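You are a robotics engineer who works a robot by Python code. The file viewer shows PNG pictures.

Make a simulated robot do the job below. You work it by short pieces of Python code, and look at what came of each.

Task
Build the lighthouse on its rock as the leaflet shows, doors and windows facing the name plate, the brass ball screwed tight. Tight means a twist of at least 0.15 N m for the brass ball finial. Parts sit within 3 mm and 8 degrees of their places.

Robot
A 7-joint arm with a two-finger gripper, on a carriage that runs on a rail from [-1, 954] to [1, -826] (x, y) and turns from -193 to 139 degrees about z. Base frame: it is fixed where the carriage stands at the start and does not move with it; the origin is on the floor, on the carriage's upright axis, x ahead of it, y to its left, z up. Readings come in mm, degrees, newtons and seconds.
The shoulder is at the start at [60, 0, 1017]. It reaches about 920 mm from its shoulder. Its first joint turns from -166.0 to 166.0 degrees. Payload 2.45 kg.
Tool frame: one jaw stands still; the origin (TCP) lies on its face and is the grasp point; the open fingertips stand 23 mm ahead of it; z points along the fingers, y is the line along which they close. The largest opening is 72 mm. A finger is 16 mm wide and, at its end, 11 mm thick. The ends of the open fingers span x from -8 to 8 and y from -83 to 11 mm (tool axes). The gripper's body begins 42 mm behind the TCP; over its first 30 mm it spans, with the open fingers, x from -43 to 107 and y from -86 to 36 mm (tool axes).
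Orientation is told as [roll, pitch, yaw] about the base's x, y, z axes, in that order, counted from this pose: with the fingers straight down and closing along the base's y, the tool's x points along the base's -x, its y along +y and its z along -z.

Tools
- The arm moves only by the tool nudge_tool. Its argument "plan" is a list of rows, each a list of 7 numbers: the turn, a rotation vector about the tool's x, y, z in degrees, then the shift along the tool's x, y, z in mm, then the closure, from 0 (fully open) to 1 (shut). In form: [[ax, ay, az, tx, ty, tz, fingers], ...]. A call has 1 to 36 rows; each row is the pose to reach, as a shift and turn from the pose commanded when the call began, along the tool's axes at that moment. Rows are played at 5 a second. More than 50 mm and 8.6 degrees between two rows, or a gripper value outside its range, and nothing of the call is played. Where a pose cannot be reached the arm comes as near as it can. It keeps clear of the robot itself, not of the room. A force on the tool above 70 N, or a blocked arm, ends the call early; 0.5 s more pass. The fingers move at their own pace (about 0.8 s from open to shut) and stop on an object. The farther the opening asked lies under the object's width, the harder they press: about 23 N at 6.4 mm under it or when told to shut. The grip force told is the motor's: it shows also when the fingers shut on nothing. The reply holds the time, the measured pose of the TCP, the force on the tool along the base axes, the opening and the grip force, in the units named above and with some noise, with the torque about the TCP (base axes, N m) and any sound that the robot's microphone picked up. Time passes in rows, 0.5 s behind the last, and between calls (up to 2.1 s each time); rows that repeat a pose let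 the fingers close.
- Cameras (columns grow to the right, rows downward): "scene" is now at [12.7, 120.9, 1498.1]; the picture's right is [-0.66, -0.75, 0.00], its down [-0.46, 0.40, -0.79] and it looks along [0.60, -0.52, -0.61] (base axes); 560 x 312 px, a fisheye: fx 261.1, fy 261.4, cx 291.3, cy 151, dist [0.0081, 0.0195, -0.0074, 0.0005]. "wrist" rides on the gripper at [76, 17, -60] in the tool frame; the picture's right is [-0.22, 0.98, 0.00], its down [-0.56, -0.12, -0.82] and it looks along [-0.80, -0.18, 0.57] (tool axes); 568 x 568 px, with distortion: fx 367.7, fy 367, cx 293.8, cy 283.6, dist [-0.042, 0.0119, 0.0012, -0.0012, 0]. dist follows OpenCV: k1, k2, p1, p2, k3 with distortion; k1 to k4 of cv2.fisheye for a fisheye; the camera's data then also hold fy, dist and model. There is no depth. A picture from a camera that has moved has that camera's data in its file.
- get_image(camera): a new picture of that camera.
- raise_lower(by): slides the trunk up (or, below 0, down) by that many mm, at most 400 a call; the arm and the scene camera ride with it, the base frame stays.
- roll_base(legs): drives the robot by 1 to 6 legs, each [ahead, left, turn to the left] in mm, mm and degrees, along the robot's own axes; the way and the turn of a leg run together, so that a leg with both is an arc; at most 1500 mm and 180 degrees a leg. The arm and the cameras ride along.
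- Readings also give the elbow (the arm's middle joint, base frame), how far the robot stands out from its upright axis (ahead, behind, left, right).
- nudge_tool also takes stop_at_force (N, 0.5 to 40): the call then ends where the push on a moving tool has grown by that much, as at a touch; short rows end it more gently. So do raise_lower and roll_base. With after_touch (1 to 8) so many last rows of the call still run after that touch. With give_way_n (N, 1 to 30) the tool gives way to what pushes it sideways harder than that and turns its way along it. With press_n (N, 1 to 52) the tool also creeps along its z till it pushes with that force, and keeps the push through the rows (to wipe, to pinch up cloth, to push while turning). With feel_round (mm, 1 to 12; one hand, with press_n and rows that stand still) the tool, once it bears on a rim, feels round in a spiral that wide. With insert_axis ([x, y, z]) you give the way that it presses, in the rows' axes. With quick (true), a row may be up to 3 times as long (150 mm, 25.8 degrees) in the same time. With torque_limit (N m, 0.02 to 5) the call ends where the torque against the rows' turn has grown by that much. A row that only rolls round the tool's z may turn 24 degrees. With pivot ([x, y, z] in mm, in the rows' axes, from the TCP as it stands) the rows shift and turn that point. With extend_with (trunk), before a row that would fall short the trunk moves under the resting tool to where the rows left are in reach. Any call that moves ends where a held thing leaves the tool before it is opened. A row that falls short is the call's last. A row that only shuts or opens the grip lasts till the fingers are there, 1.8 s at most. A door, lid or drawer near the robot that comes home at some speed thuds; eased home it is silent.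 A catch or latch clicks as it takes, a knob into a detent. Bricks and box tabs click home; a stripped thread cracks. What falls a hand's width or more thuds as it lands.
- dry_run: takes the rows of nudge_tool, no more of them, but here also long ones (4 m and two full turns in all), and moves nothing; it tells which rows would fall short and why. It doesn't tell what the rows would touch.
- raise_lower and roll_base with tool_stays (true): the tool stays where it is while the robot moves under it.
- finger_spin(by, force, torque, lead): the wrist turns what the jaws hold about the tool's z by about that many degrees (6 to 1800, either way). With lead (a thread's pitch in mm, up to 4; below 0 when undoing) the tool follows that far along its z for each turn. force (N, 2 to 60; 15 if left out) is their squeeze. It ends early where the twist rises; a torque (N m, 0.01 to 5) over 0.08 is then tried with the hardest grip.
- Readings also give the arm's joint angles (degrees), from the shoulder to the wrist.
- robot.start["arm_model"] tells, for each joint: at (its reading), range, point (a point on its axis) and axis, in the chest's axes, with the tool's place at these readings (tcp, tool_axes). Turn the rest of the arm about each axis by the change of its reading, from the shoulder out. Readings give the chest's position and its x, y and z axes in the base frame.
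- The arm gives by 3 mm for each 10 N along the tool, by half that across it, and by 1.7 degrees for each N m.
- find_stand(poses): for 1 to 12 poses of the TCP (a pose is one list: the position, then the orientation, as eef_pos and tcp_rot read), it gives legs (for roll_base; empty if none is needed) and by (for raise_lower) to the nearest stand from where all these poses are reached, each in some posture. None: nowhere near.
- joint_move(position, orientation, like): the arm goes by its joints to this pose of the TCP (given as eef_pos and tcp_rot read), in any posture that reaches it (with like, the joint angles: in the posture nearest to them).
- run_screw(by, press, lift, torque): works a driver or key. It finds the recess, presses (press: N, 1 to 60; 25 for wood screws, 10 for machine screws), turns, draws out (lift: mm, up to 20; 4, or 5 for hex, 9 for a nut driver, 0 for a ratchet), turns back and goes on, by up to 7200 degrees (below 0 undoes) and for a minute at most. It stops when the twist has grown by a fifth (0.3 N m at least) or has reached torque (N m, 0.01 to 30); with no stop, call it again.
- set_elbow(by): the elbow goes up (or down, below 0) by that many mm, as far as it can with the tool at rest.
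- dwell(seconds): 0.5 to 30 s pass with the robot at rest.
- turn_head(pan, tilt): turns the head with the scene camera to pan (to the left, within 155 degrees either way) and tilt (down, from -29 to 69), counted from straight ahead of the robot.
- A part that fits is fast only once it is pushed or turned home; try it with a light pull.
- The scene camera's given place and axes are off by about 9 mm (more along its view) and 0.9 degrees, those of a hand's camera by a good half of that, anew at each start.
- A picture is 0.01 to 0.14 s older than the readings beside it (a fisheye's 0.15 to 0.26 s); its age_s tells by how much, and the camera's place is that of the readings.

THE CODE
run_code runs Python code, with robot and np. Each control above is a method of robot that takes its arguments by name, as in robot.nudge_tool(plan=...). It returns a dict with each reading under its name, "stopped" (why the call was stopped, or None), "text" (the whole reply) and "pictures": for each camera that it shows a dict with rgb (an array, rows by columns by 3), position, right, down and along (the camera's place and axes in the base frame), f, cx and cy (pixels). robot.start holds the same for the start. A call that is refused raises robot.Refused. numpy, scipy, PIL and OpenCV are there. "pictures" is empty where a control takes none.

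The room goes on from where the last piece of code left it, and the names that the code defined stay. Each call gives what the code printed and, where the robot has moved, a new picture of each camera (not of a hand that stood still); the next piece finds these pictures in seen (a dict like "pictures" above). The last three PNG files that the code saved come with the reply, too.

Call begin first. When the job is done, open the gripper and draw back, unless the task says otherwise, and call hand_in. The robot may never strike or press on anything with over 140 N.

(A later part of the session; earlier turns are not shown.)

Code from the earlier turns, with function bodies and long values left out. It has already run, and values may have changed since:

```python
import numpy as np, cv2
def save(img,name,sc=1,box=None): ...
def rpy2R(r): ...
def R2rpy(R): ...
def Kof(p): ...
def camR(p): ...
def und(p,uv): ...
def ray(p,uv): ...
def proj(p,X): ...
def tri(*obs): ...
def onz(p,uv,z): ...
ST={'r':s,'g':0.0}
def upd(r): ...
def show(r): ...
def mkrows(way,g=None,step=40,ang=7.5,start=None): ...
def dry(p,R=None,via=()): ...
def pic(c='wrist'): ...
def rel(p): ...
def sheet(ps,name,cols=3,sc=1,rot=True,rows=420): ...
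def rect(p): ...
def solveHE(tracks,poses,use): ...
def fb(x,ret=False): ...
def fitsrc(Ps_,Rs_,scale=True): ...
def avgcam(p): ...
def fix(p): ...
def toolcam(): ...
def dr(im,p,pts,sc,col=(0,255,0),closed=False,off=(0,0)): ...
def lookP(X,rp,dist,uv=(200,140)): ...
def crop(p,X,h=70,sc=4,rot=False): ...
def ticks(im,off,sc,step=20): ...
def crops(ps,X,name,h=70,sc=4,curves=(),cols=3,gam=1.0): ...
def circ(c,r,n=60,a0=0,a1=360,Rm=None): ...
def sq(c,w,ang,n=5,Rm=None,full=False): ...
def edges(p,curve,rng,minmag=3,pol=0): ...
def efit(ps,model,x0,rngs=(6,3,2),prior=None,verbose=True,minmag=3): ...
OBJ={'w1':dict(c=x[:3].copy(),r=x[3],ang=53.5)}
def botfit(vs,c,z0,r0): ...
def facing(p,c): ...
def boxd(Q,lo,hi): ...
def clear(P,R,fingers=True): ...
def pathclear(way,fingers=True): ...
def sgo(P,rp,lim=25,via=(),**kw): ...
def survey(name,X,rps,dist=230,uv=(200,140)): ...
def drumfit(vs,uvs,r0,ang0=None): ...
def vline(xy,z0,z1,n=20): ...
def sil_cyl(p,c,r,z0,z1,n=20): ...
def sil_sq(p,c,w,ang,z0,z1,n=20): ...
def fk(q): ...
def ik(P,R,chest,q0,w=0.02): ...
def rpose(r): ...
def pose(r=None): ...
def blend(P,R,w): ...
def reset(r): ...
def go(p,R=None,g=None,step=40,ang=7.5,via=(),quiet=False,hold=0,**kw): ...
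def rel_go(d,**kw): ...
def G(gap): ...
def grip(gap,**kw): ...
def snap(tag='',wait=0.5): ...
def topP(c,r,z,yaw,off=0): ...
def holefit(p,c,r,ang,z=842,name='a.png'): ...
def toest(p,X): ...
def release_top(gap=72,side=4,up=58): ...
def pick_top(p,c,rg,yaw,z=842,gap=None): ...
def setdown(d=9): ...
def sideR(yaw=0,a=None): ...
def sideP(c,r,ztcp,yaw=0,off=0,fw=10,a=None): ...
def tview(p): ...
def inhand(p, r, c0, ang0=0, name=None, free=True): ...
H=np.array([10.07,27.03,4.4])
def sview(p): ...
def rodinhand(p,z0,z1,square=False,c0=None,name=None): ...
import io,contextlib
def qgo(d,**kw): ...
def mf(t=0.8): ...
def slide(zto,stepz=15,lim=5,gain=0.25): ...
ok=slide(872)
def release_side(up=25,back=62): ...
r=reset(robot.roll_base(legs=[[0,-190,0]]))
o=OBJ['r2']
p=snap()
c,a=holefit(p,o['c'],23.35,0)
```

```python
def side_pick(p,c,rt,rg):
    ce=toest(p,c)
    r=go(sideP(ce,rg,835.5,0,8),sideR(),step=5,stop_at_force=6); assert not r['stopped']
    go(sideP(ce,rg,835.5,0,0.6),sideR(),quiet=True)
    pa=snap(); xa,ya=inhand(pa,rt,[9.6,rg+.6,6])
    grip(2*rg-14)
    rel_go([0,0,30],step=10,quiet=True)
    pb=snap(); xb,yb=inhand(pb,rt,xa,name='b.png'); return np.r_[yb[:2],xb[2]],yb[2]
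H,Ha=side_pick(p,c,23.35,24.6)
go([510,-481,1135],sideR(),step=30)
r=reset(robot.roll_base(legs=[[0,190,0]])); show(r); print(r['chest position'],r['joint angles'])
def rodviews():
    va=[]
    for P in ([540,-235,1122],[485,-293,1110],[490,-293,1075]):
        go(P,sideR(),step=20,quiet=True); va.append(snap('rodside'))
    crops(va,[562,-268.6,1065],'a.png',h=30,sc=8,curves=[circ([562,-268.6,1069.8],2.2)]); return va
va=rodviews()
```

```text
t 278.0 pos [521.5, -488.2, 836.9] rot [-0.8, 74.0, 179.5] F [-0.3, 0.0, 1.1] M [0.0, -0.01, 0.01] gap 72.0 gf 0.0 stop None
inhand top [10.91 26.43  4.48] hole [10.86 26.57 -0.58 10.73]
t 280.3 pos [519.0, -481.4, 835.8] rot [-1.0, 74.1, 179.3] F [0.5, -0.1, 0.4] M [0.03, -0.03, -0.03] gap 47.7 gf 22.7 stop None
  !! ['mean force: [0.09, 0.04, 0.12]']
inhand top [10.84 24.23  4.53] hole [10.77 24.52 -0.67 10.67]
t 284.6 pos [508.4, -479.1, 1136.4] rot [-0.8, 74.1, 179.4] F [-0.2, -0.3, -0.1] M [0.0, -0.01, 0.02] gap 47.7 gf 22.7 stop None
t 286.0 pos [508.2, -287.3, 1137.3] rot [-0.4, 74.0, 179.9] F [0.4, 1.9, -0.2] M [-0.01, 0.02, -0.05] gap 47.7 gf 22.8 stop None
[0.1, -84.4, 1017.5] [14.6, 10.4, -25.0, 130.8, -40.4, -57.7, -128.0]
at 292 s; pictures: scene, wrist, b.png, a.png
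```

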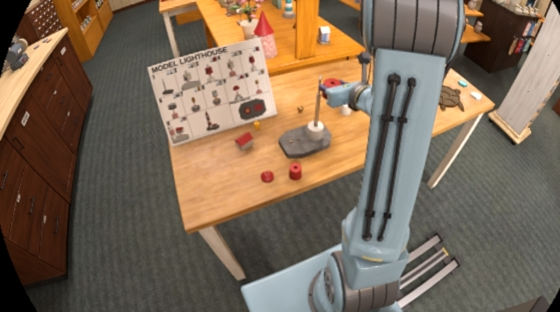

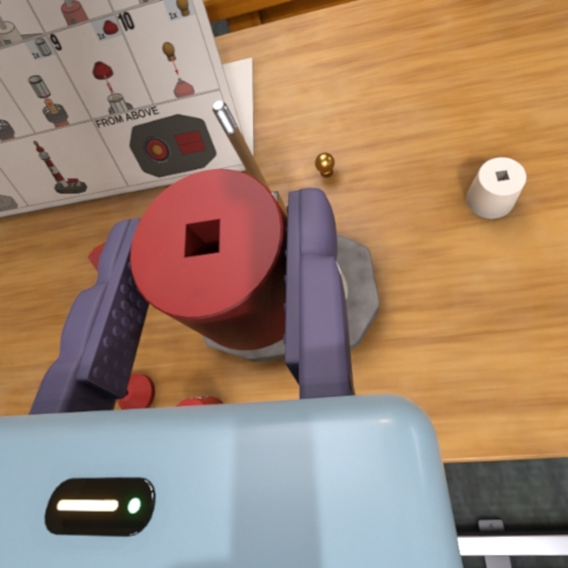

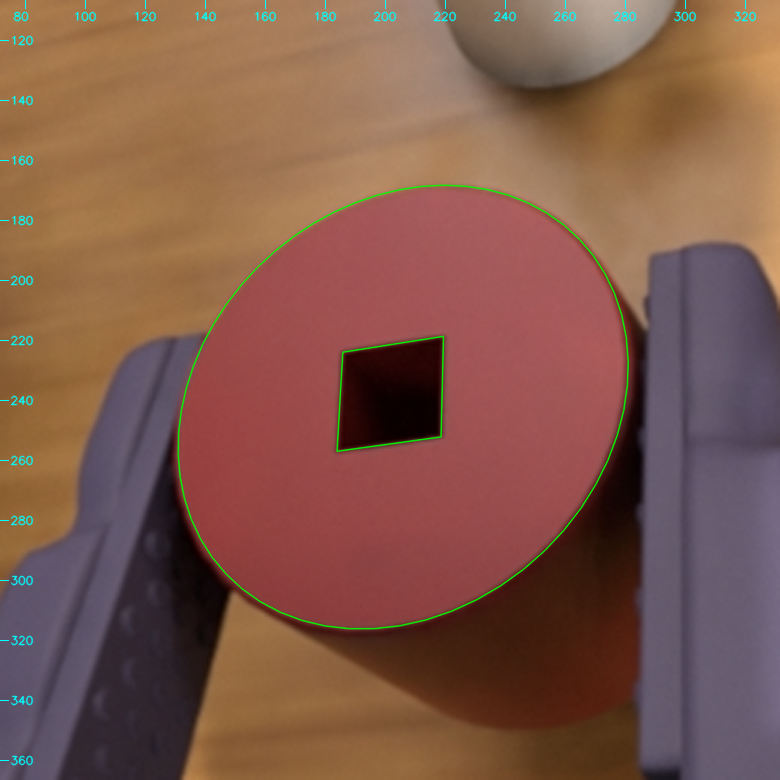

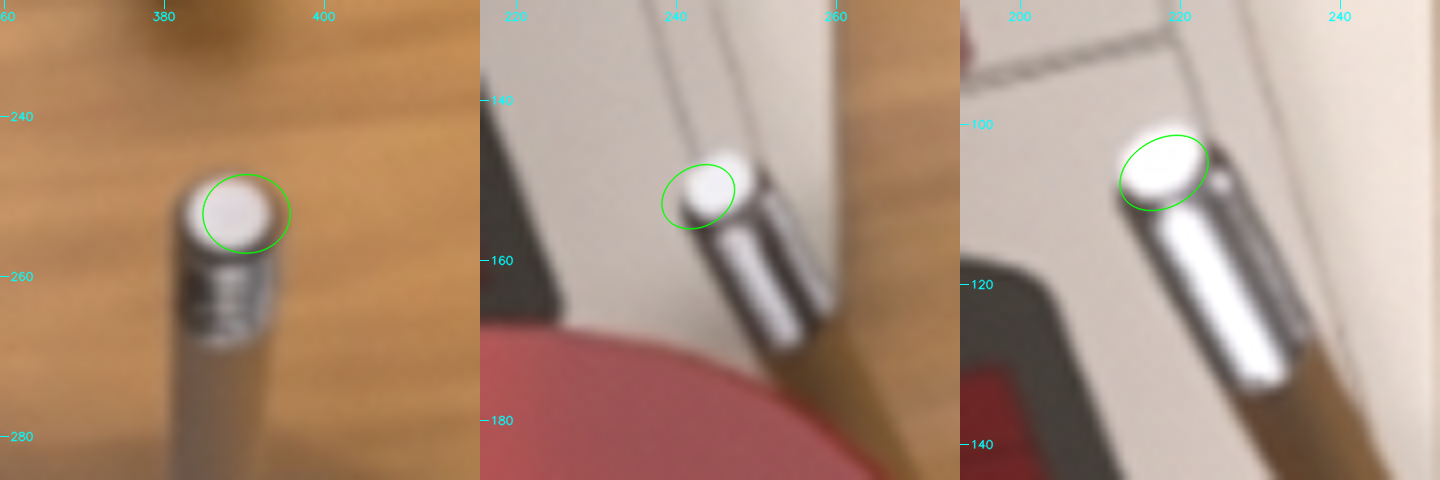

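```python
def thread(va,uvs,H,Ha):
    Te=np.mean([toest(p,onz(p,uv,1069.8)) for p,uv in zip(va,uvs)],0); print('tip',Te)
    Pab=np.r_[Te[:2]-H[:2],1113]; R=sideR(-Ha*0.7)
    go(Pab,R,via=[([490,-293,1122],None),(Pab+[0,0,8],None)],step=20,quiet=True)
    r=rel_go([0,0,-14],step=2,stop_at_force=3,quiet=True); assert not r['stopped']
    r=rel_go([0,0,-56],step=4,stop_at_force=3); assert not r['stopped']
def chamfer(zto=1030):
    for i in range(25):
        if pose()[0][2]<=zto: return True
        qgo([0,0,-1.2]); F=mf(0.6); print(np.round(pose()[0],1),'F',F,ST['r']['moment'])
        if F[2]>7: qgo([0,0,2]); return False
        if np.linalg.norm(F[:2])>0.7: qgo(np.r_[np.clip(F[:2]*0.3,-0.6,0.6),0])
    return False
thread(va,[(388,252),(245.5,150.5),(218,105)],H,Ha)
ok=chamfer()
if ok: ok=slide(985)
```

```text
tip [ 561.44 -267.69 1069.78]
t 298.5 pos [550.7, -293.2, 1042.9] rot [-0.6, 74.1, 179.8] F [-0.9, -0.1, -0.6] M [0.0, 0.0, 0.03] gap 47.7 gf 23.4 stop None
[ 550.8 -292.8 1041.9] F [ 0.05  0.24 -0.24] [-0.01, -0.01, 0.03]
[ 550.8 -292.8 1040.7] F [ 0.26 -0.2  -0.02] [0.02, -0.01, -0.01]
[ 550.8 -292.8 1039.5] F [ 0.01  0.17 -0.58] [-0.04, -0.04, -0.01]
[ 550.8 -292.8 1038.3] F [ 2.29 -0.28  0.49] [0.03, -0.08, -0.07]
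[ 551.4 -292.9 1037.1] F [ 0.3   0.12 -0.29] [0.0, 0.01, -0.02]
[ 551.4 -292.9 1035.9] F [ 1.15 -0.11  2.05] [0.04, -0.08, -0.01]
[ 551.8 -292.9 1034.7] F [ 2.11 -0.33  3.19] [0.03, -0.14, -0.09]
[ 552.4 -293.  1033.5] F [ 1.59  0.19 -0.56] [-0.06, -0.04, -0.01]
[ 552.8 -292.9 1032.3] F [ 0.23  0.25 -0.76] [-0.01, -0.01, 0.03]
[ 552.8 -292.9 1031.1] F [ 2.15 -0.23 -0.03] [-0.02, -0.09, -0.02]
[ 553.4 -293.  1029.9] F [ 0.12 -0.45 -0.33] [0.02, 0.0, -0.02]
[ 553.4 -293.  1014.9] [552.4, -291.9, 1014.6] F [ 0.03  0.14 -0.18] M [-0.01, -0.03, 0.04] 
[ 553.4 -293.   999.9] [552.9, -291.6, 998.5] F [-0.04  0.15 -0.55] M [-0.02, 0.03, 0.0] 
[ 553.4 -293.   985. ] [552.3, -292.1, 986.5] F [-0.17  0.16 -0.46] M [-0.01, 0.01, 0.03]
at 319 s; pictures: scene, wrist
```

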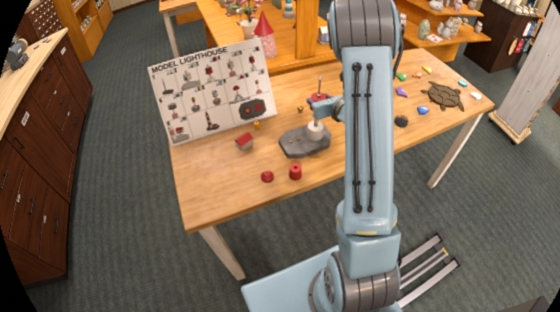

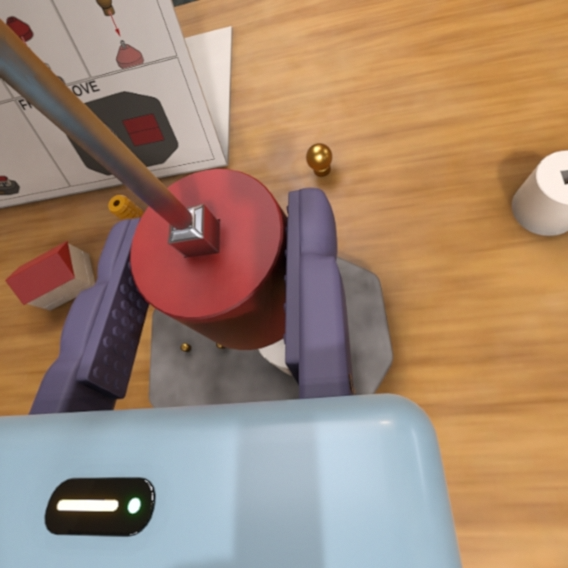

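```python
def seat(zexp):
    ok=slide(zexp+7); assert ok
    r=qgo([0,0,-12],step=1,stop_at_force=4); show(r); print(mf()); assert r['stopped']
    p=snap(); print('seated TCP',p['Pt'],'top',p['Pt'][2]+H[2])
seat(904)
release_side(up=20)
r=reset(robot.roll_base(legs=[[0,-190,0]])); show(r); print(r['chest position'],r['joint angles'])
o=OBJ['w2']
go(sideP(o['c'],21.9,880,0,8),sideR(),via=[(sideP(o['c'],21.9,910,0,8),None)],step=25)
p=snap(); ST['est']=p['est']=(p['Pt'],p['Rt']); c,a=holefit(p,o['c'],20.73,0)
```

```text
[ 553.4 -293.   970. ] [551.7, -292.7, 969.4] F [ 0.09  0.08 -0.45] M [0.01, -0.02, -0.03] 
[ 553.4 -293.   955. ] [551.8, -293.5, 954.7] F [ 2.56  0.31 -0.27] M [0.01, 0.03, -0.02] 
[ 554.1 -292.9  940. ] [553.6, -292.5, 939.7] F [ 0.15  0.45 -0.49] M [-0.04, -0.01, 0.0] 
[ 554.1 -292.9  925. ] [552.7, -292.4, 924.9] F [ 0.22 -0.18 -0.69] M [-0.02, 0.05, -0.03] 
[ 554.1 -292.9  911. ] [552.3, -293.7, 911.8] F [-0.16  0.48 -0.3 ] M [-0.01, 0.0, 0.01] 
t 333.1 pos [551.2, -292.0, 903.8] rot [-0.8, 74.2, 179.8] F [-0.5, -1.0, 0.6] M [0.02, -0.02, 0.04] gap 47.7 gf 22.6 stop stopped in row 10: the force on the tool changed by as much as was asked; the commanded pose now lies on the row's line, as far along as the tool got
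[-0.35 -0.08  0.38]
seated TCP [ 552.52 -291.73  903.72] top 908.2476340236874
  !! ['mean force: [0.14, -0.78, -0.03]']
t 336.9 pos [490.1, -297.8, 924.1] rot [-0.7, 74.1, 179.8] F [0.7, -0.6, 0.0] M [0.01, 0.01, -0.04] gap 71.5 gf 0.1 stop None
t 338.6 pos [492.2, -487.8, 924.7] rot [-0.8, 74.2, 179.8] F [-0.2, -0.2, 0.7] M [-0.02, -0.02, -0.02] gap 71.5 gf 0.0 stop None
[0.9, -275.1, 1017.3] [25.4, 42.6, -17.9, 138.8, -10.9, -98.2, -140.4]
t 341.4 pos [639.4, -483.3, 878.6] rot [-0.6, 74.0, 179.2] F [0.2, -0.9, -0.3] M [0.01, 0.01, 0.02] gap 71.5 gf 0.1 stop None
fit [ 650.  -454.7] med 0.57 n 57
fit [ 649.56 -454.59   -0.2    10.46] med 0.03 n 28
at 342 s; pictures: scene, wrist, a.png
```

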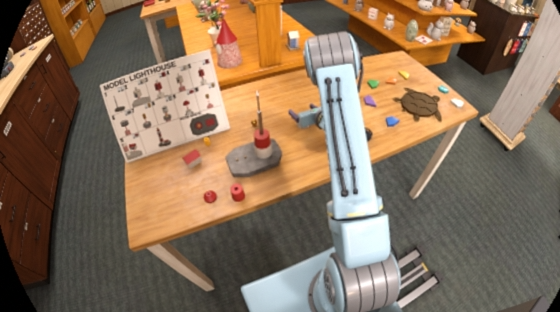

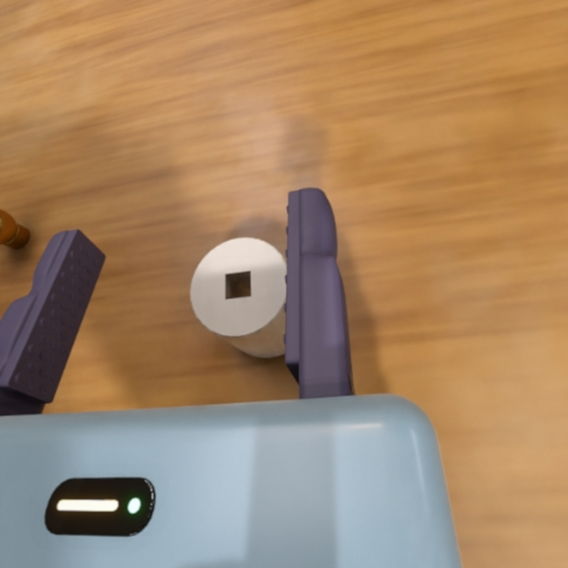

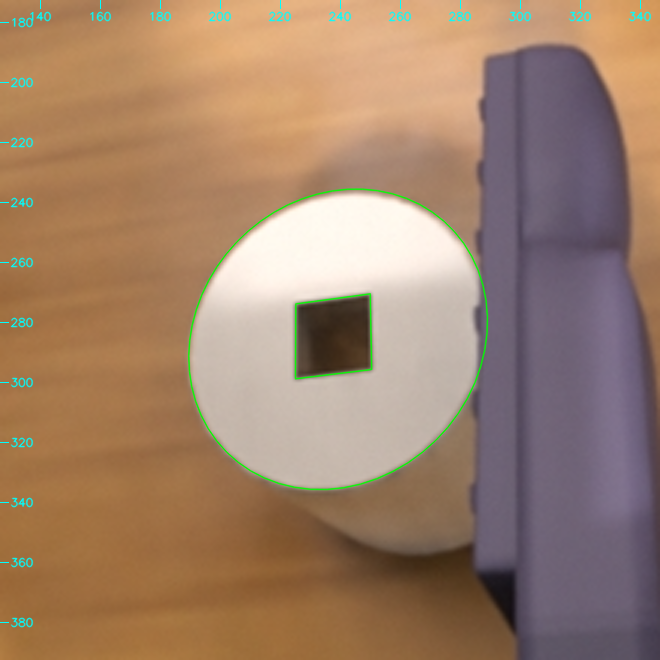

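```python
H,Ha=side_pick(p,c,20.73,21.9)
go([510,-478,1135],sideR(),step=30)
r=reset(robot.roll_base(legs=[[0,190,0]])); show(r); print(r['chest position'],r['joint angles'])
va=rodviews()
```

```text
t 344.1 pos [640.4, -483.1, 835.0] rot [1.0, 73.8, -179.2] F [-0.8, -0.2, -0.3] M [-0.01, -0.01, -0.03] gap 71.5 gf 0.1 stop None
inhand top [ 9.07 23.45  3.94] hole [ 9.05 23.4  -0.01 10.79]
t 346.6 pos [641.2, -477.7, 836.0] rot [1.1, 73.9, -179.0] F [0.5, -0.1, -0.7] M [0.02, 0.0, 0.0] gap 42.0 gf 23.0 stop None
  !! ['mean force: [0.23, -0.04, -0.09]']
inhand top [ 9.13 21.56  3.9 ] hole [ 9.12 21.51 -0.07 10.8 ]
t 350.6 pos [508.9, -478.2, 1134.4] rot [-0.6, 74.0, 179.4] F [0.2, -0.6, -0.3] M [-0.01, -0.03, 0.0] gap 42.0 gf 22.6 stop None
t 352.3 pos [509.6, -285.8, 1134.3] rot [-0.3, 74.0, 179.8] F [0.5, -0.4, -0.4] M [-0.02, 0.0, -0.02] gap 42.0 gf 23.0 stop None
[-0.7, -84.3, 1017.8] [12.7, 10.6, -27.0, 131.0, -39.7, -57.9, -128.2]
at 358 s; pictures: scene, wrist, b.png, a.png
```

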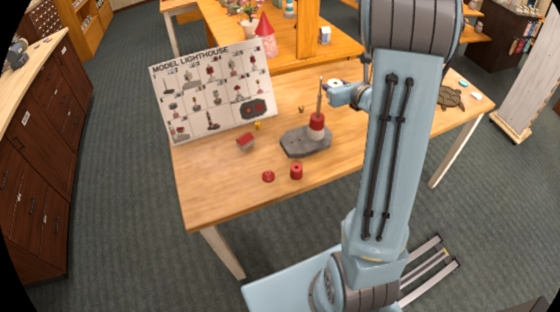

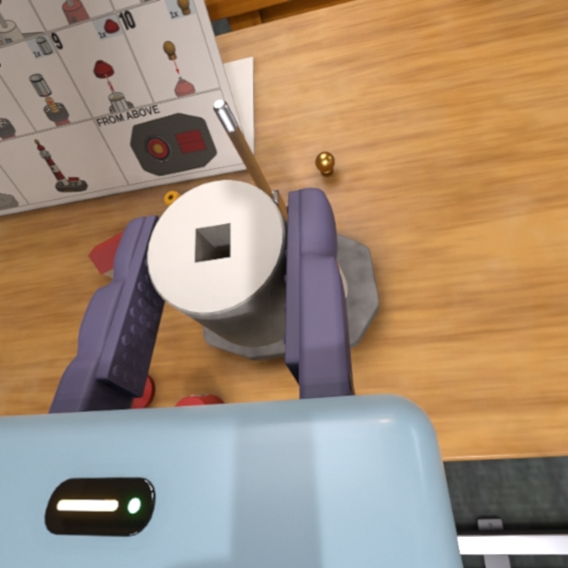

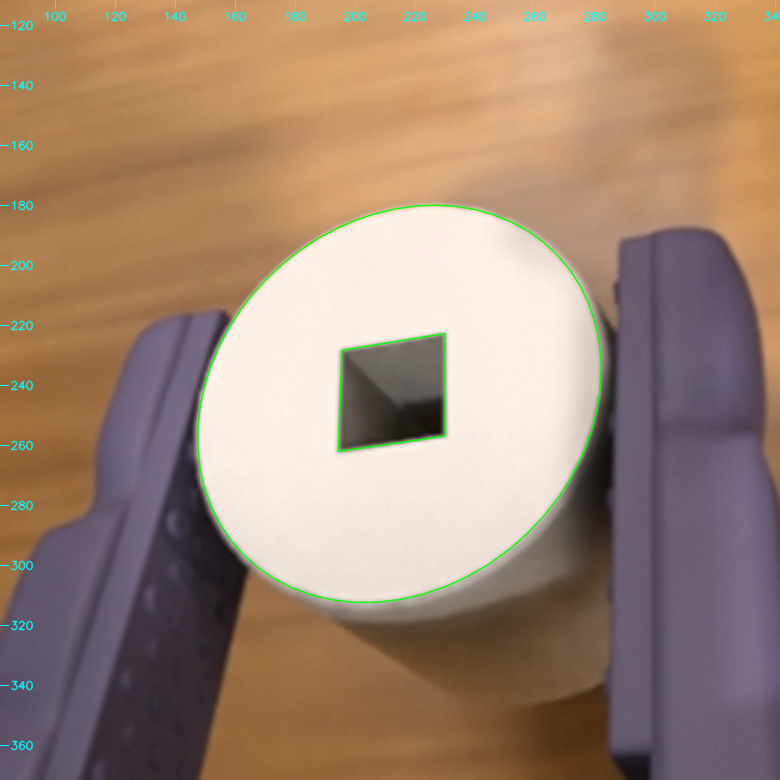

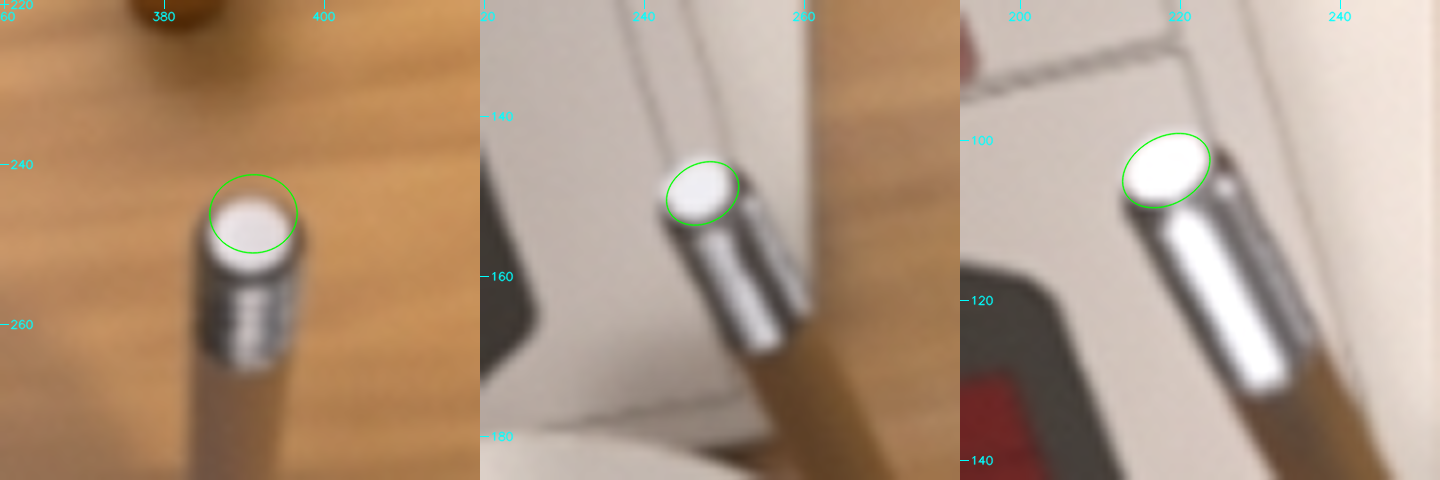

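```python
thread(va,[(390.7,248.7),(246.7,149.3),(218,103.5)],H-[1.3,0,0],Ha)
ok=chamfer()
if ok:
    ok=slide(985)
    seat(946.5)
```

```text
tip [ 562.37 -267.68 1069.53]
t 365.0 pos [554.4, -288.7, 1043.3] rot [-0.3, 74.0, 179.8] F [-0.3, -0.4, 0.5] M [-0.04, 0.02, 0.01] gap 42.0 gf 22.8 stop None
[ 554.4 -289.4 1041.9] F [ 0.29 -0.04 -0.2 ] [0.0, 0.01, -0.02]
[ 554.4 -289.4 1040.7] F [ 0.23  0.08 -0.38] [-0.01, 0.0, 0.0]
[ 554.4 -289.4 1039.5] F [ 0.07 -0.06 -0.59] [-0.01, 0.0, 0.01]
[ 554.4 -289.4 1038.3] F [ 0.12  0.32 -0.36] [-0.02, -0.01, -0.01]
[ 554.4 -289.4 1037.1] F [-0.27 -0.24 -0.36] [0.02, -0.01, 0.0]
[ 554.4 -289.4 1035.9] F [-0.13  0.26  0.14] [-0.01, 0.02, 0.01]
[ 554.4 -289.4 1034.7] F [-0.52 -0.46  0.93] [-0.02, 0.05, 0.04]
[ 554.4 -289.4 1033.5] F [ 0.07  0.02 -0.11] [-0.04, -0.02, -0.04]
[ 554.4 -289.4 1032.3] F [-0.02 -0.04 -0.19] [-0.02, -0.03, 0.0]
[ 554.4 -289.4 1031.1] F [-0.11  0.23 -0.61] [-0.05, 0.04, 0.0]
[ 554.4 -289.4 1029.9] F [-0.26  0.07  0.01] [-0.05, 0.01, -0.01]
[ 554.4 -289.4 1014.9] [554.0, -288.8, 1013.5] F [-0.12 -0.35 -0.29] M [-0.02, -0.01, 0.0] 
[ 554.4 -289.4  999.9] [552.7, -289.8, 1000.6] F [-0.22 -0.13 -0.42] M [-0.02, -0.02, -0.02] 
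[ 554.4 -289.4  985. ] [554.3, -290.3, 985.6] F [ 0.25 -0.01 -0.23] M [-0.01, 0.01, 0.04] 
[ 554.4 -289.4  970. ] [553.6, -289.0, 968.8] F [-0.15 -0.67 -0.59] M [-0.04, -0.01, 0.04] 
[ 554.4 -289.6  955. ] [554.2, -290.0, 954.6] F [-0.27  0.47 -0.19] M [0.02, 0.01, -0.04] 
[ 554.4 -289.6  953.5] [553.6, -289.7, 953.6] F [-0.07  0.29 -0.2 ] M [0.01, 0.02, 0.0] 
t 391.6 pos [552.4, -290.7, 946.5] rot [-0.5, 74.1, 179.7] F [-0.2, 0.9, 0.1] M [-0.03, -0.03, -0.01] gap 42.0 gf 22.6 stop stopped in row 10: the force on the tool changed by as much as was asked; the commanded pose now lies on the row's line, as far along as the tool got
[ 0.07 -0.21  0.42]
seated TCP [ 553.66 -289.84  946.55] top 950.4556196563711
at 393 s; pictures: scene, wrist
```

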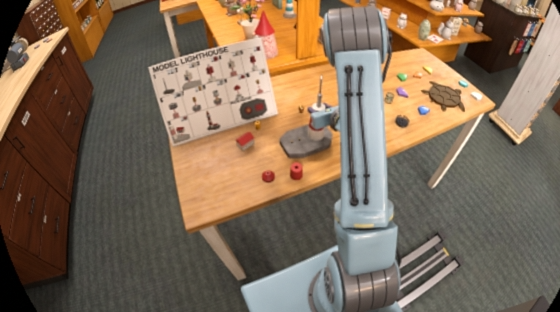

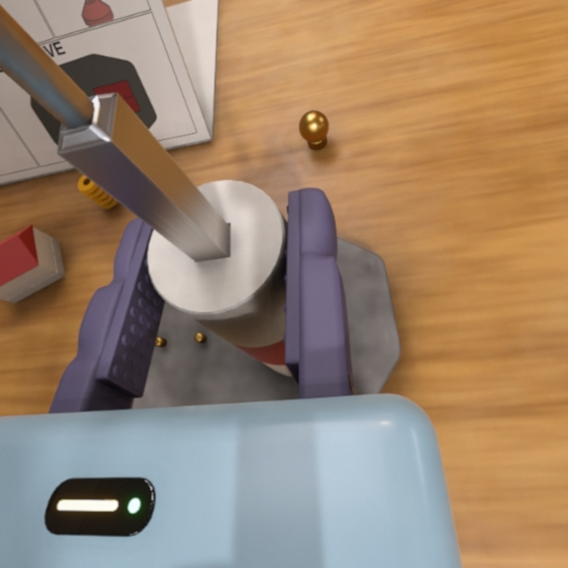

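```python
release_side(up=10,back=68)
r=reset(robot.roll_base(legs=[[0,190,0]])); show(r); print(r['chest position'],r['joint angles'])
o=OBJ['rA']
dry(sideP(o['c'],19.2,835,0,8),sideR(),via=[(sideP(o['c'],19.2,930,0,8),None)])
go(sideP(o['c'],19.2,880,0,8),sideR(),via=[(sideP(o['c'],19.2,930,0,8),None)],step=25,g=G(62))
p=snap(); ST['est']=p['est']=(p['Pt'],p['Rt']); c,a=holefit(p,o['c'],18,0); print(p['q'])
```

```text
!! ['mean force: [-0.11, -0.07, -0.04]']
t 396.0 pos [484.5, -295.8, 954.3] rot [-0.3, 74.2, 179.9] F [-0.6, -0.7, 0.1] M [0.0, -0.01, -0.01] gap 72.1 gf 0.0 stop None
t 397.7 pos [484.9, -103.2, 954.9] rot [-0.5, 74.1, 179.6] F [0.1, -0.4, 0.2] M [0.04, 0.03, -0.04] gap 72.1 gf 0.0 stop None
[-0.3, 108.2, 1016.3] [23.4, 37.4, -21.1, 140.5, -13.8, -95.0, -138.8]
every row is in reach
t 400.1 pos [439.8, -170.9, 878.8] rot [-0.5, 74.1, 179.6] F [-0.4, 0.4, -0.7] M [0.05, 0.02, -0.04] gap 61.7 gf 0.1 stop None
fit [ 450.39 -142.77] med 0.32 n 60
fit [ 450.41 -142.69   -0.23   10.44] med 0.02 n 28
[37.1, 51.0, -20.2, 135.2, -16.8, -107.9, -138.8]
at 401 s; pictures: scene, wrist, a.png
```

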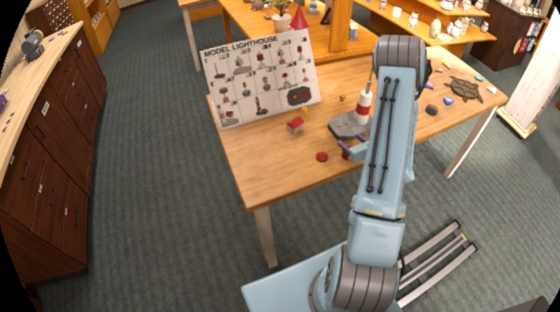

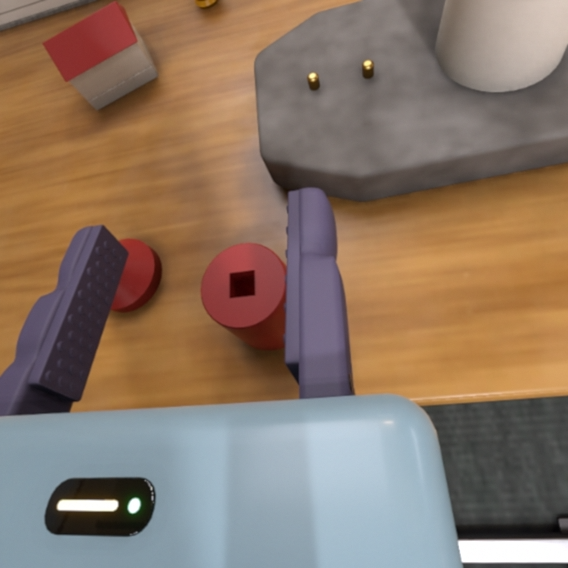

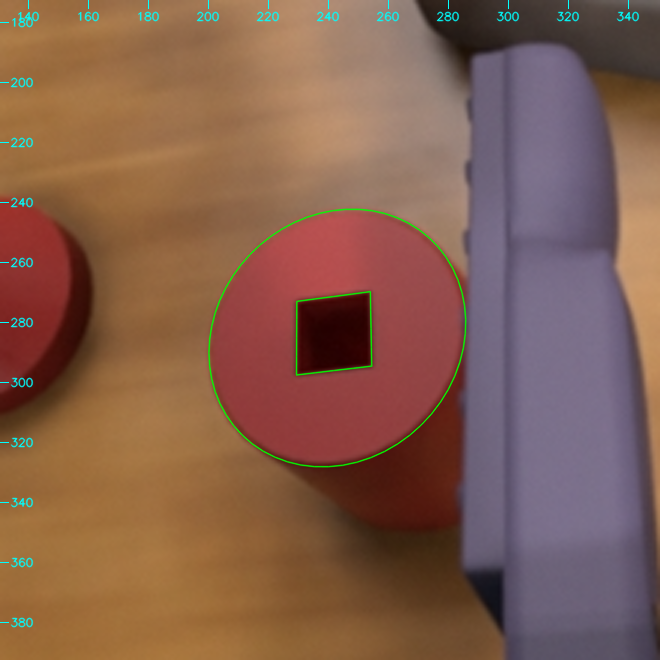

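```python
H,Ha=side_pick(p,c,18.0,19.2)
go([505,-100,1135],sideR(),via=[([445,-162,950],None)],step=30)
r=reset(robot.roll_base(legs=[[0,-190,0]])); show(r); print(r['chest position'],r['joint angles'])
va=rodviews()
```

```text
t 402.8 pos [442.0, -169.7, 836.5] rot [-0.5, 74.1, 179.6] F [0.4, 0.7, -0.5] M [0.01, -0.01, -0.01] gap 61.7 gf 0.1 stop None
inhand top [11.1  20.73  4.63] hole [10.99 20.88 -0.02 10.74]
t 405.0 pos [439.4, -162.2, 835.7] rot [1.2, 73.9, -178.8] F [0.0, 0.2, -0.4] M [0.0, 0.0, 0.01] gap 37.0 gf 22.7 stop None
  !! ['mean force: [-0.18, 0.26, -0.01]']
inhand top [11.06 18.72  4.53] hole [11.   18.84 -0.22 10.76]
t 409.0 pos [505.6, -98.9, 1134.7] rot [1.1, 73.9, -179.0] F [0.3, -0.2, -1.4] M [0.01, -0.05, 0.02] gap 37.0 gf 23.6 stop None
t 410.8 pos [504.4, -293.6, 1134.8] rot [0.0, 74.1, 179.6] F [0.3, -0.1, 0.1] M [0.0, 0.0, -0.05] gap 37.0 gf 22.5 stop None
[0.8, -83.0, 1018.0] [10.8, 11.0, -30.4, 130.7, -40.6, -59.2, -126.7]
at 416 s; pictures: scene, wrist, b.png, a.png
```

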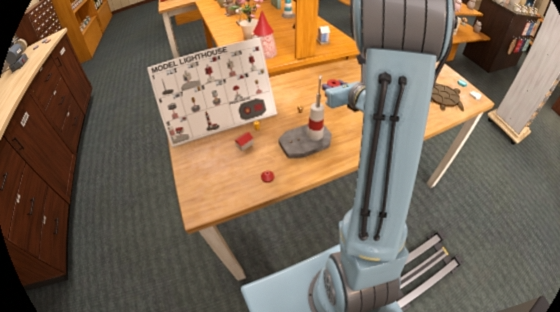

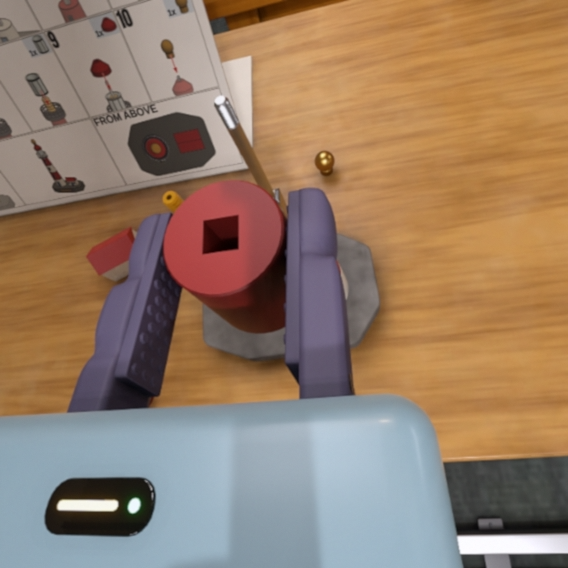

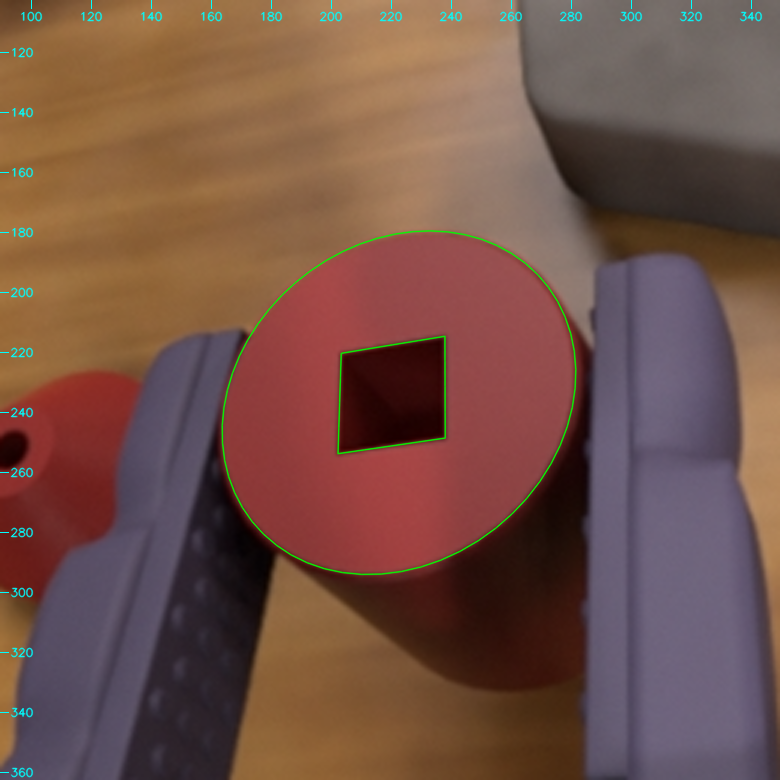

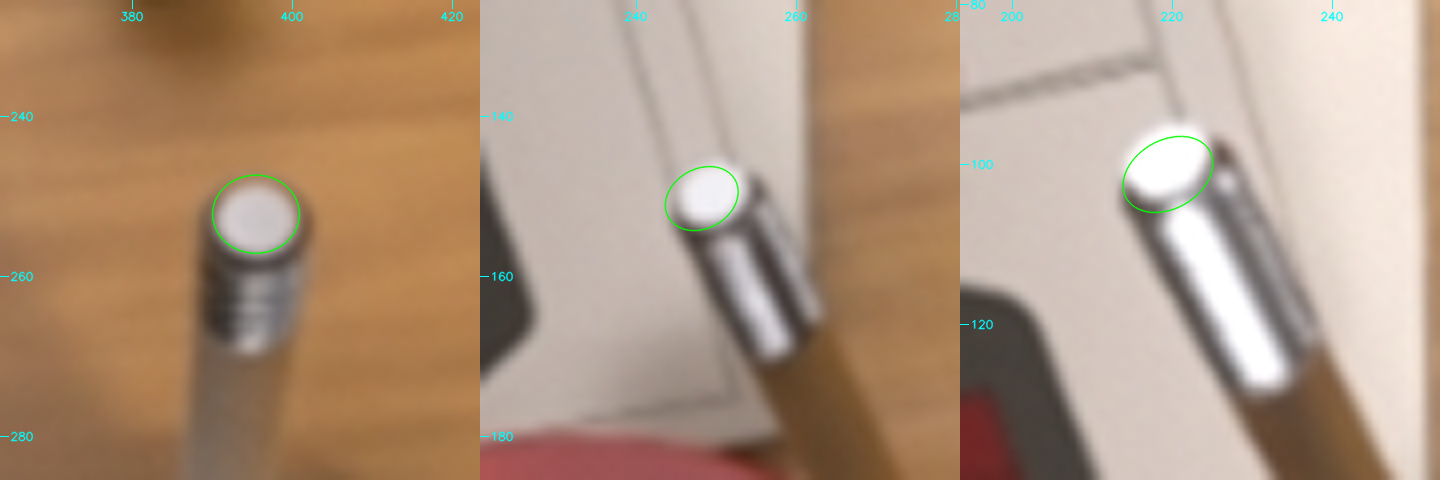

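```python
thread(va,[(395.5,252.7),(249,149.7),(219.3,100)],H-[1.1,0,0],Ha)
ok=chamfer()
if ok:
    seat(988)
    release_side(up=15,back=60)
    p=snap(); crops([p],[562,-268.6,1010],'a.png',h=100,sc=4)
```

```text
tip [ 561.56 -268.97 1069.67]
t 423.4 pos [550.2, -286.5, 1043.4] rot [0.3, 73.8, -179.6] F [-0.5, -0.1, 0.3] M [0.0, 0.03, 0.0] gap 37.0 gf 23.2 stop None
[ 551.3 -287.  1041.9] F [ 0.1   0.09 -0.35] [-0.04, -0.01, 0.04]
[ 551.3 -287.  1040.7] F [ 0.47  0.11 -0.46] [0.01, -0.01, 0.03]
[ 551.3 -287.  1039.5] F [-0.13  0.12 -0.25] [-0.01, 0.01, 0.03]
[ 551.3 -287.  1038.3] F [ 0.36  0.41 -0.46] [-0.02, -0.01, 0.0]
[ 551.3 -287.  1037.1] F [-0.01 -0.1  -0.56] [-0.01, -0.03, -0.01]
[ 551.3 -287.  1035.9] F [-0.02  0.16 -0.3 ] [0.0, 0.02, 0.01]
[ 551.3 -287.  1034.7] F [0.99 0.11 1.45] [0.04, -0.07, 0.0]
[ 551.6 -287.  1033.5] F [-0.43 -0.93 -0.44] [-0.01, 0.01, 0.01]
[ 551.5 -287.3 1032.3] F [-0.22 -0.15 -0.23] [0.01, 0.03, 0.02]
[ 551.5 -287.3 1031.1] F [-0.21 -0.36 -0.2 ] [0.01, 0.0, 0.02]
[ 551.5 -287.3 1029.9] F [-0.05  0.   -0.04] [0.01, 0.0, 0.0]
[ 551.5 -287.3 1014.9] [551.3, -287.8, 1014.1] F [ 2.72 -0.08 -0.14] M [-0.04, -0.06, -0.05] 
[ 552.2 -287.3  999.9] [552.8, -286.7, 999.7] F [-0.39  0.29 -0.16] M [-0.02, 0.0, 0.01] 
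[ 552.2 -287.3  995. ] [552.1, -287.1, 995.0] F [ 0.02 -0.11 -0.58] M [-0.01, -0.01, 0.01] 
t 444.4 pos [551.6, -287.8, 988.3] rot [0.4, 74.0, -179.5] F [-0.7, -0.1, 1.0] M [0.0, -0.01, 0.0] gap 37.0 gf 23.4 stop stopped in row 10: the force on the tool changed by as much as was asked; the commanded pose now lies on the row's line, as far along as the tool got
[-0.09  0.18  0.2 ]
seated TCP [ 551.86 -287.39  988.71] top 993.2394687178644
  !! ['mean force: [-0.22, -1.73, 0.11]']
t 448.4 pos [491.9, -293.7, 1001.9] rot [0.2, 73.9, -179.5] F [0.6, 0.1, 0.6] M [0.0, 0.04, -0.01] gap 71.9 gf 0.2 stop None
at 449 s; pictures: scene, wrist, a.png
```

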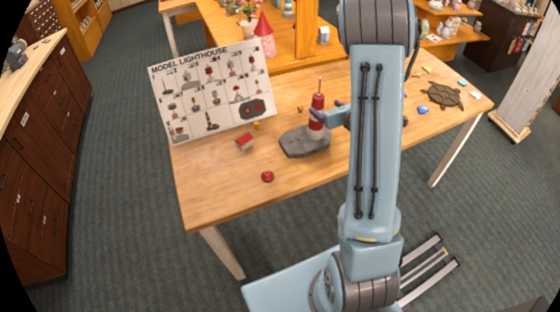

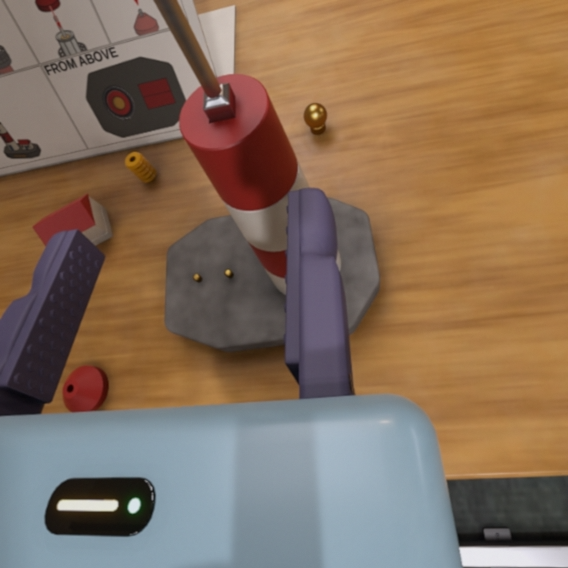

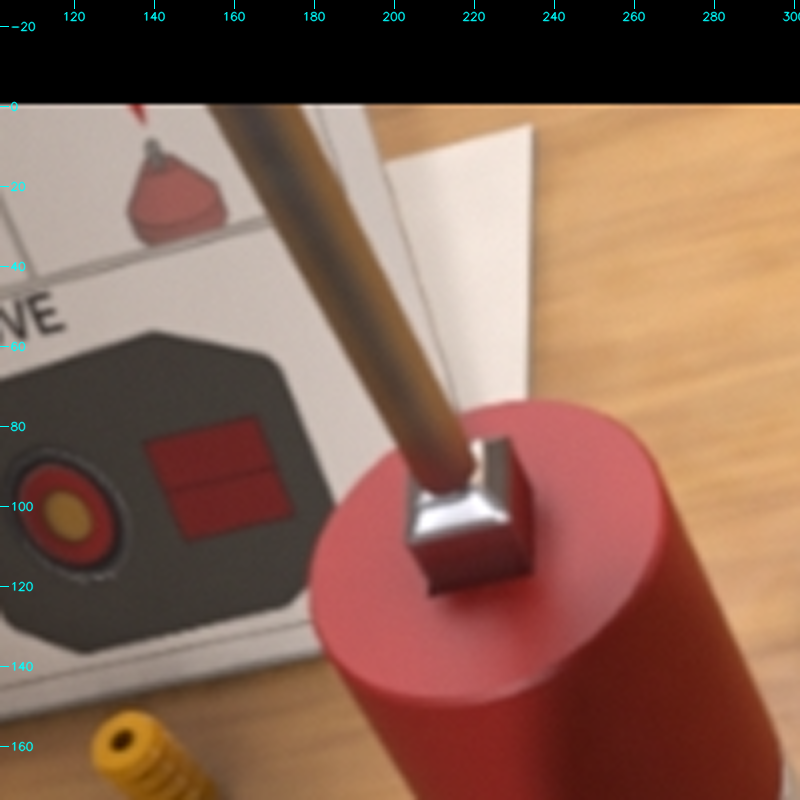

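```python
go([480,-300,1000],sideR())
r=reset(robot.roll_base(legs=[[0,-370,0]])); show(r); print(r['chest position'],r['joint angles'])
A=45
o=OBJ['gal']
Pg=sideP(o['c'],27.6,870,0,8,fw=13)
dry(Pg,sideR())
go(Pg,sideR(),step=25,ang=5)
p=snap(); ST['est']=p['est']=(p['Pt'],p['Rt']); print(p['q'])
x=efit([p],lambda x,p:[circ([x[0],x[1],813.3],3.35)],o['c'][:2],rngs=(6,3,2))
crops([p],o['c'],'a.png',h=110,sc=4,curves=[circ([x[0],x[1],813.3],3.35),circ([x[0],x[1],821.1],27.6)],gam=0.6)
```

```text
t 449.5 pos [480.3, -299.6, 998.5] rot [0.2, 73.9, -179.5] F [-0.3, 0.2, -0.9] M [0.02, 0.0, -0.04] gap 71.9 gf 0.1 stop None
t 452.0 pos [480.8, -672.6, 998.9] rot [0.2, 73.9, -179.5] F [1.2, 0.3, -0.2] M [0.0, -0.02, -0.02] gap 71.9 gf 0.0 stop None
[0.5, -456.9, 1016.9] [19.9, 30.1, -26.1, 140.3, -20.6, -88.4, -135.8]
every row is in reach
t 453.6 pos [494.7, -668.1, 871.1] rot [0.0, 44.9, 179.8] F [0.2, -0.5, -0.1] M [0.03, 0.04, 0.0] gap 71.9 gf 0.0 stop None
[9.9, 42.5, -31.3, 132.5, -34.8, -61.0, -134.9]
fit [ 503.11 -633.48] med 0.17 n 60
at 454 s; pictures: scene, wrist, a.png
```

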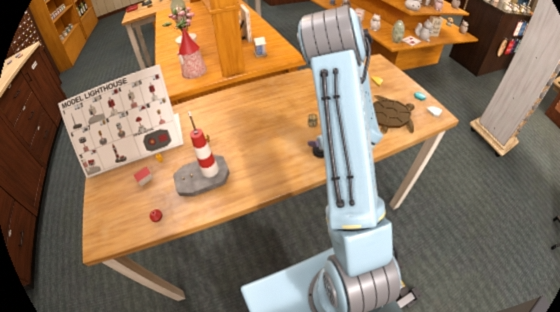

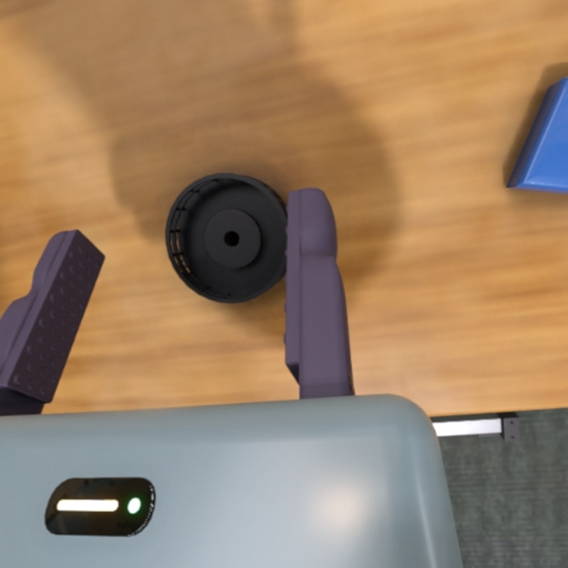

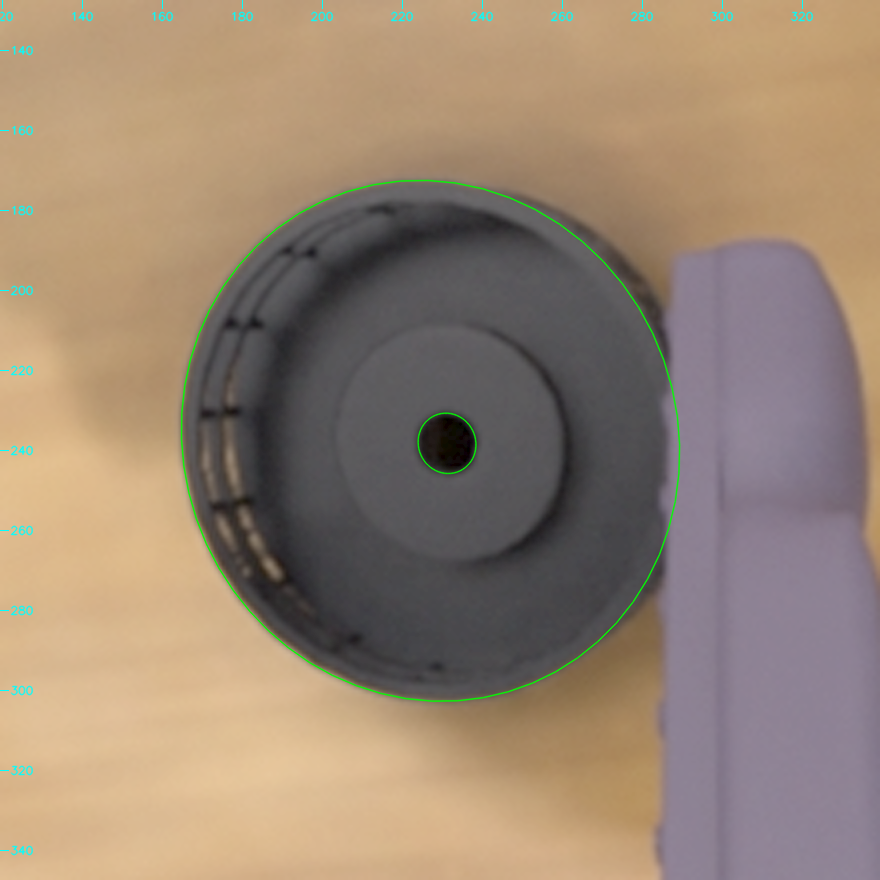

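```python
ce=toest(p,[x[0],x[1],813.3])
r=go(sideP(ce,27.7,825.5,0,8,fw=13),sideR(),step=4,stop_at_force=5); assert not r['stopped']
go(sideP(ce,27.7,825.5,0,0.5,fw=13),sideR(),quiet=True)
def galfit(p,name=None):
    d=sview(p)
    x=efit([d],lambda x,p:[circ(x[:3]+[0,0,7.8],27.6,30,30,150),circ(x[:3]+[0,0,7.8],27.6,12,-25,25),circ(x[:3]+[0,0,7.8],27.6,12,155,205),circ(x[:3],x[3])],[9.2,28,-12.5,3.35],rngs=(6,3,2))
    if name: crops([d],x[:3],name,h=110,sc=4,curves=[circ(x[:3],x[3]),circ(x[:3]+[0,0,7.8],27.6)],gam=0.6)
    return x
pa=snap(); galfit(pa)
grip(50)
rel_go([0,0,80],step=15)
pb=snap(); Hg=galfit(pb,'a.png')
crops([sview(pb)],Hg[:3],'b.png',h=20,sc=16,gam=0.5)
```

```text
t 457.0 pos [494.4, -670.0, 825.2] rot [-0.1, 45.0, 179.9] F [0.1, -0.5, -0.5] M [-0.03, -0.01, 0.0] gap 71.9 gf 0.2 stop None
fit [  8.39  27.83 -11.86   3.51] med 0.11 n 114
t 459.2 pos [493.8, -661.6, 824.6] rot [0.0, 44.8, 179.8] F [0.5, 0.7, 0.3] M [0.0, -0.01, 0.0] gap 55.2 gf 17.9 stop None
  !! ['mean force: [-0.06, -0.14, -0.28]']
t 460.8 pos [493.9, -661.1, 905.3] rot [0.0, 44.8, 179.9] F [-0.6, 0.5, -0.1] M [-0.01, -0.01, -0.01] gap 55.2 gf 17.7 stop None
fit [  8.36  27.13 -11.93   3.57] med 0.11 n 106
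at 461 s; pictures: scene, wrist, a.png, b.png
```

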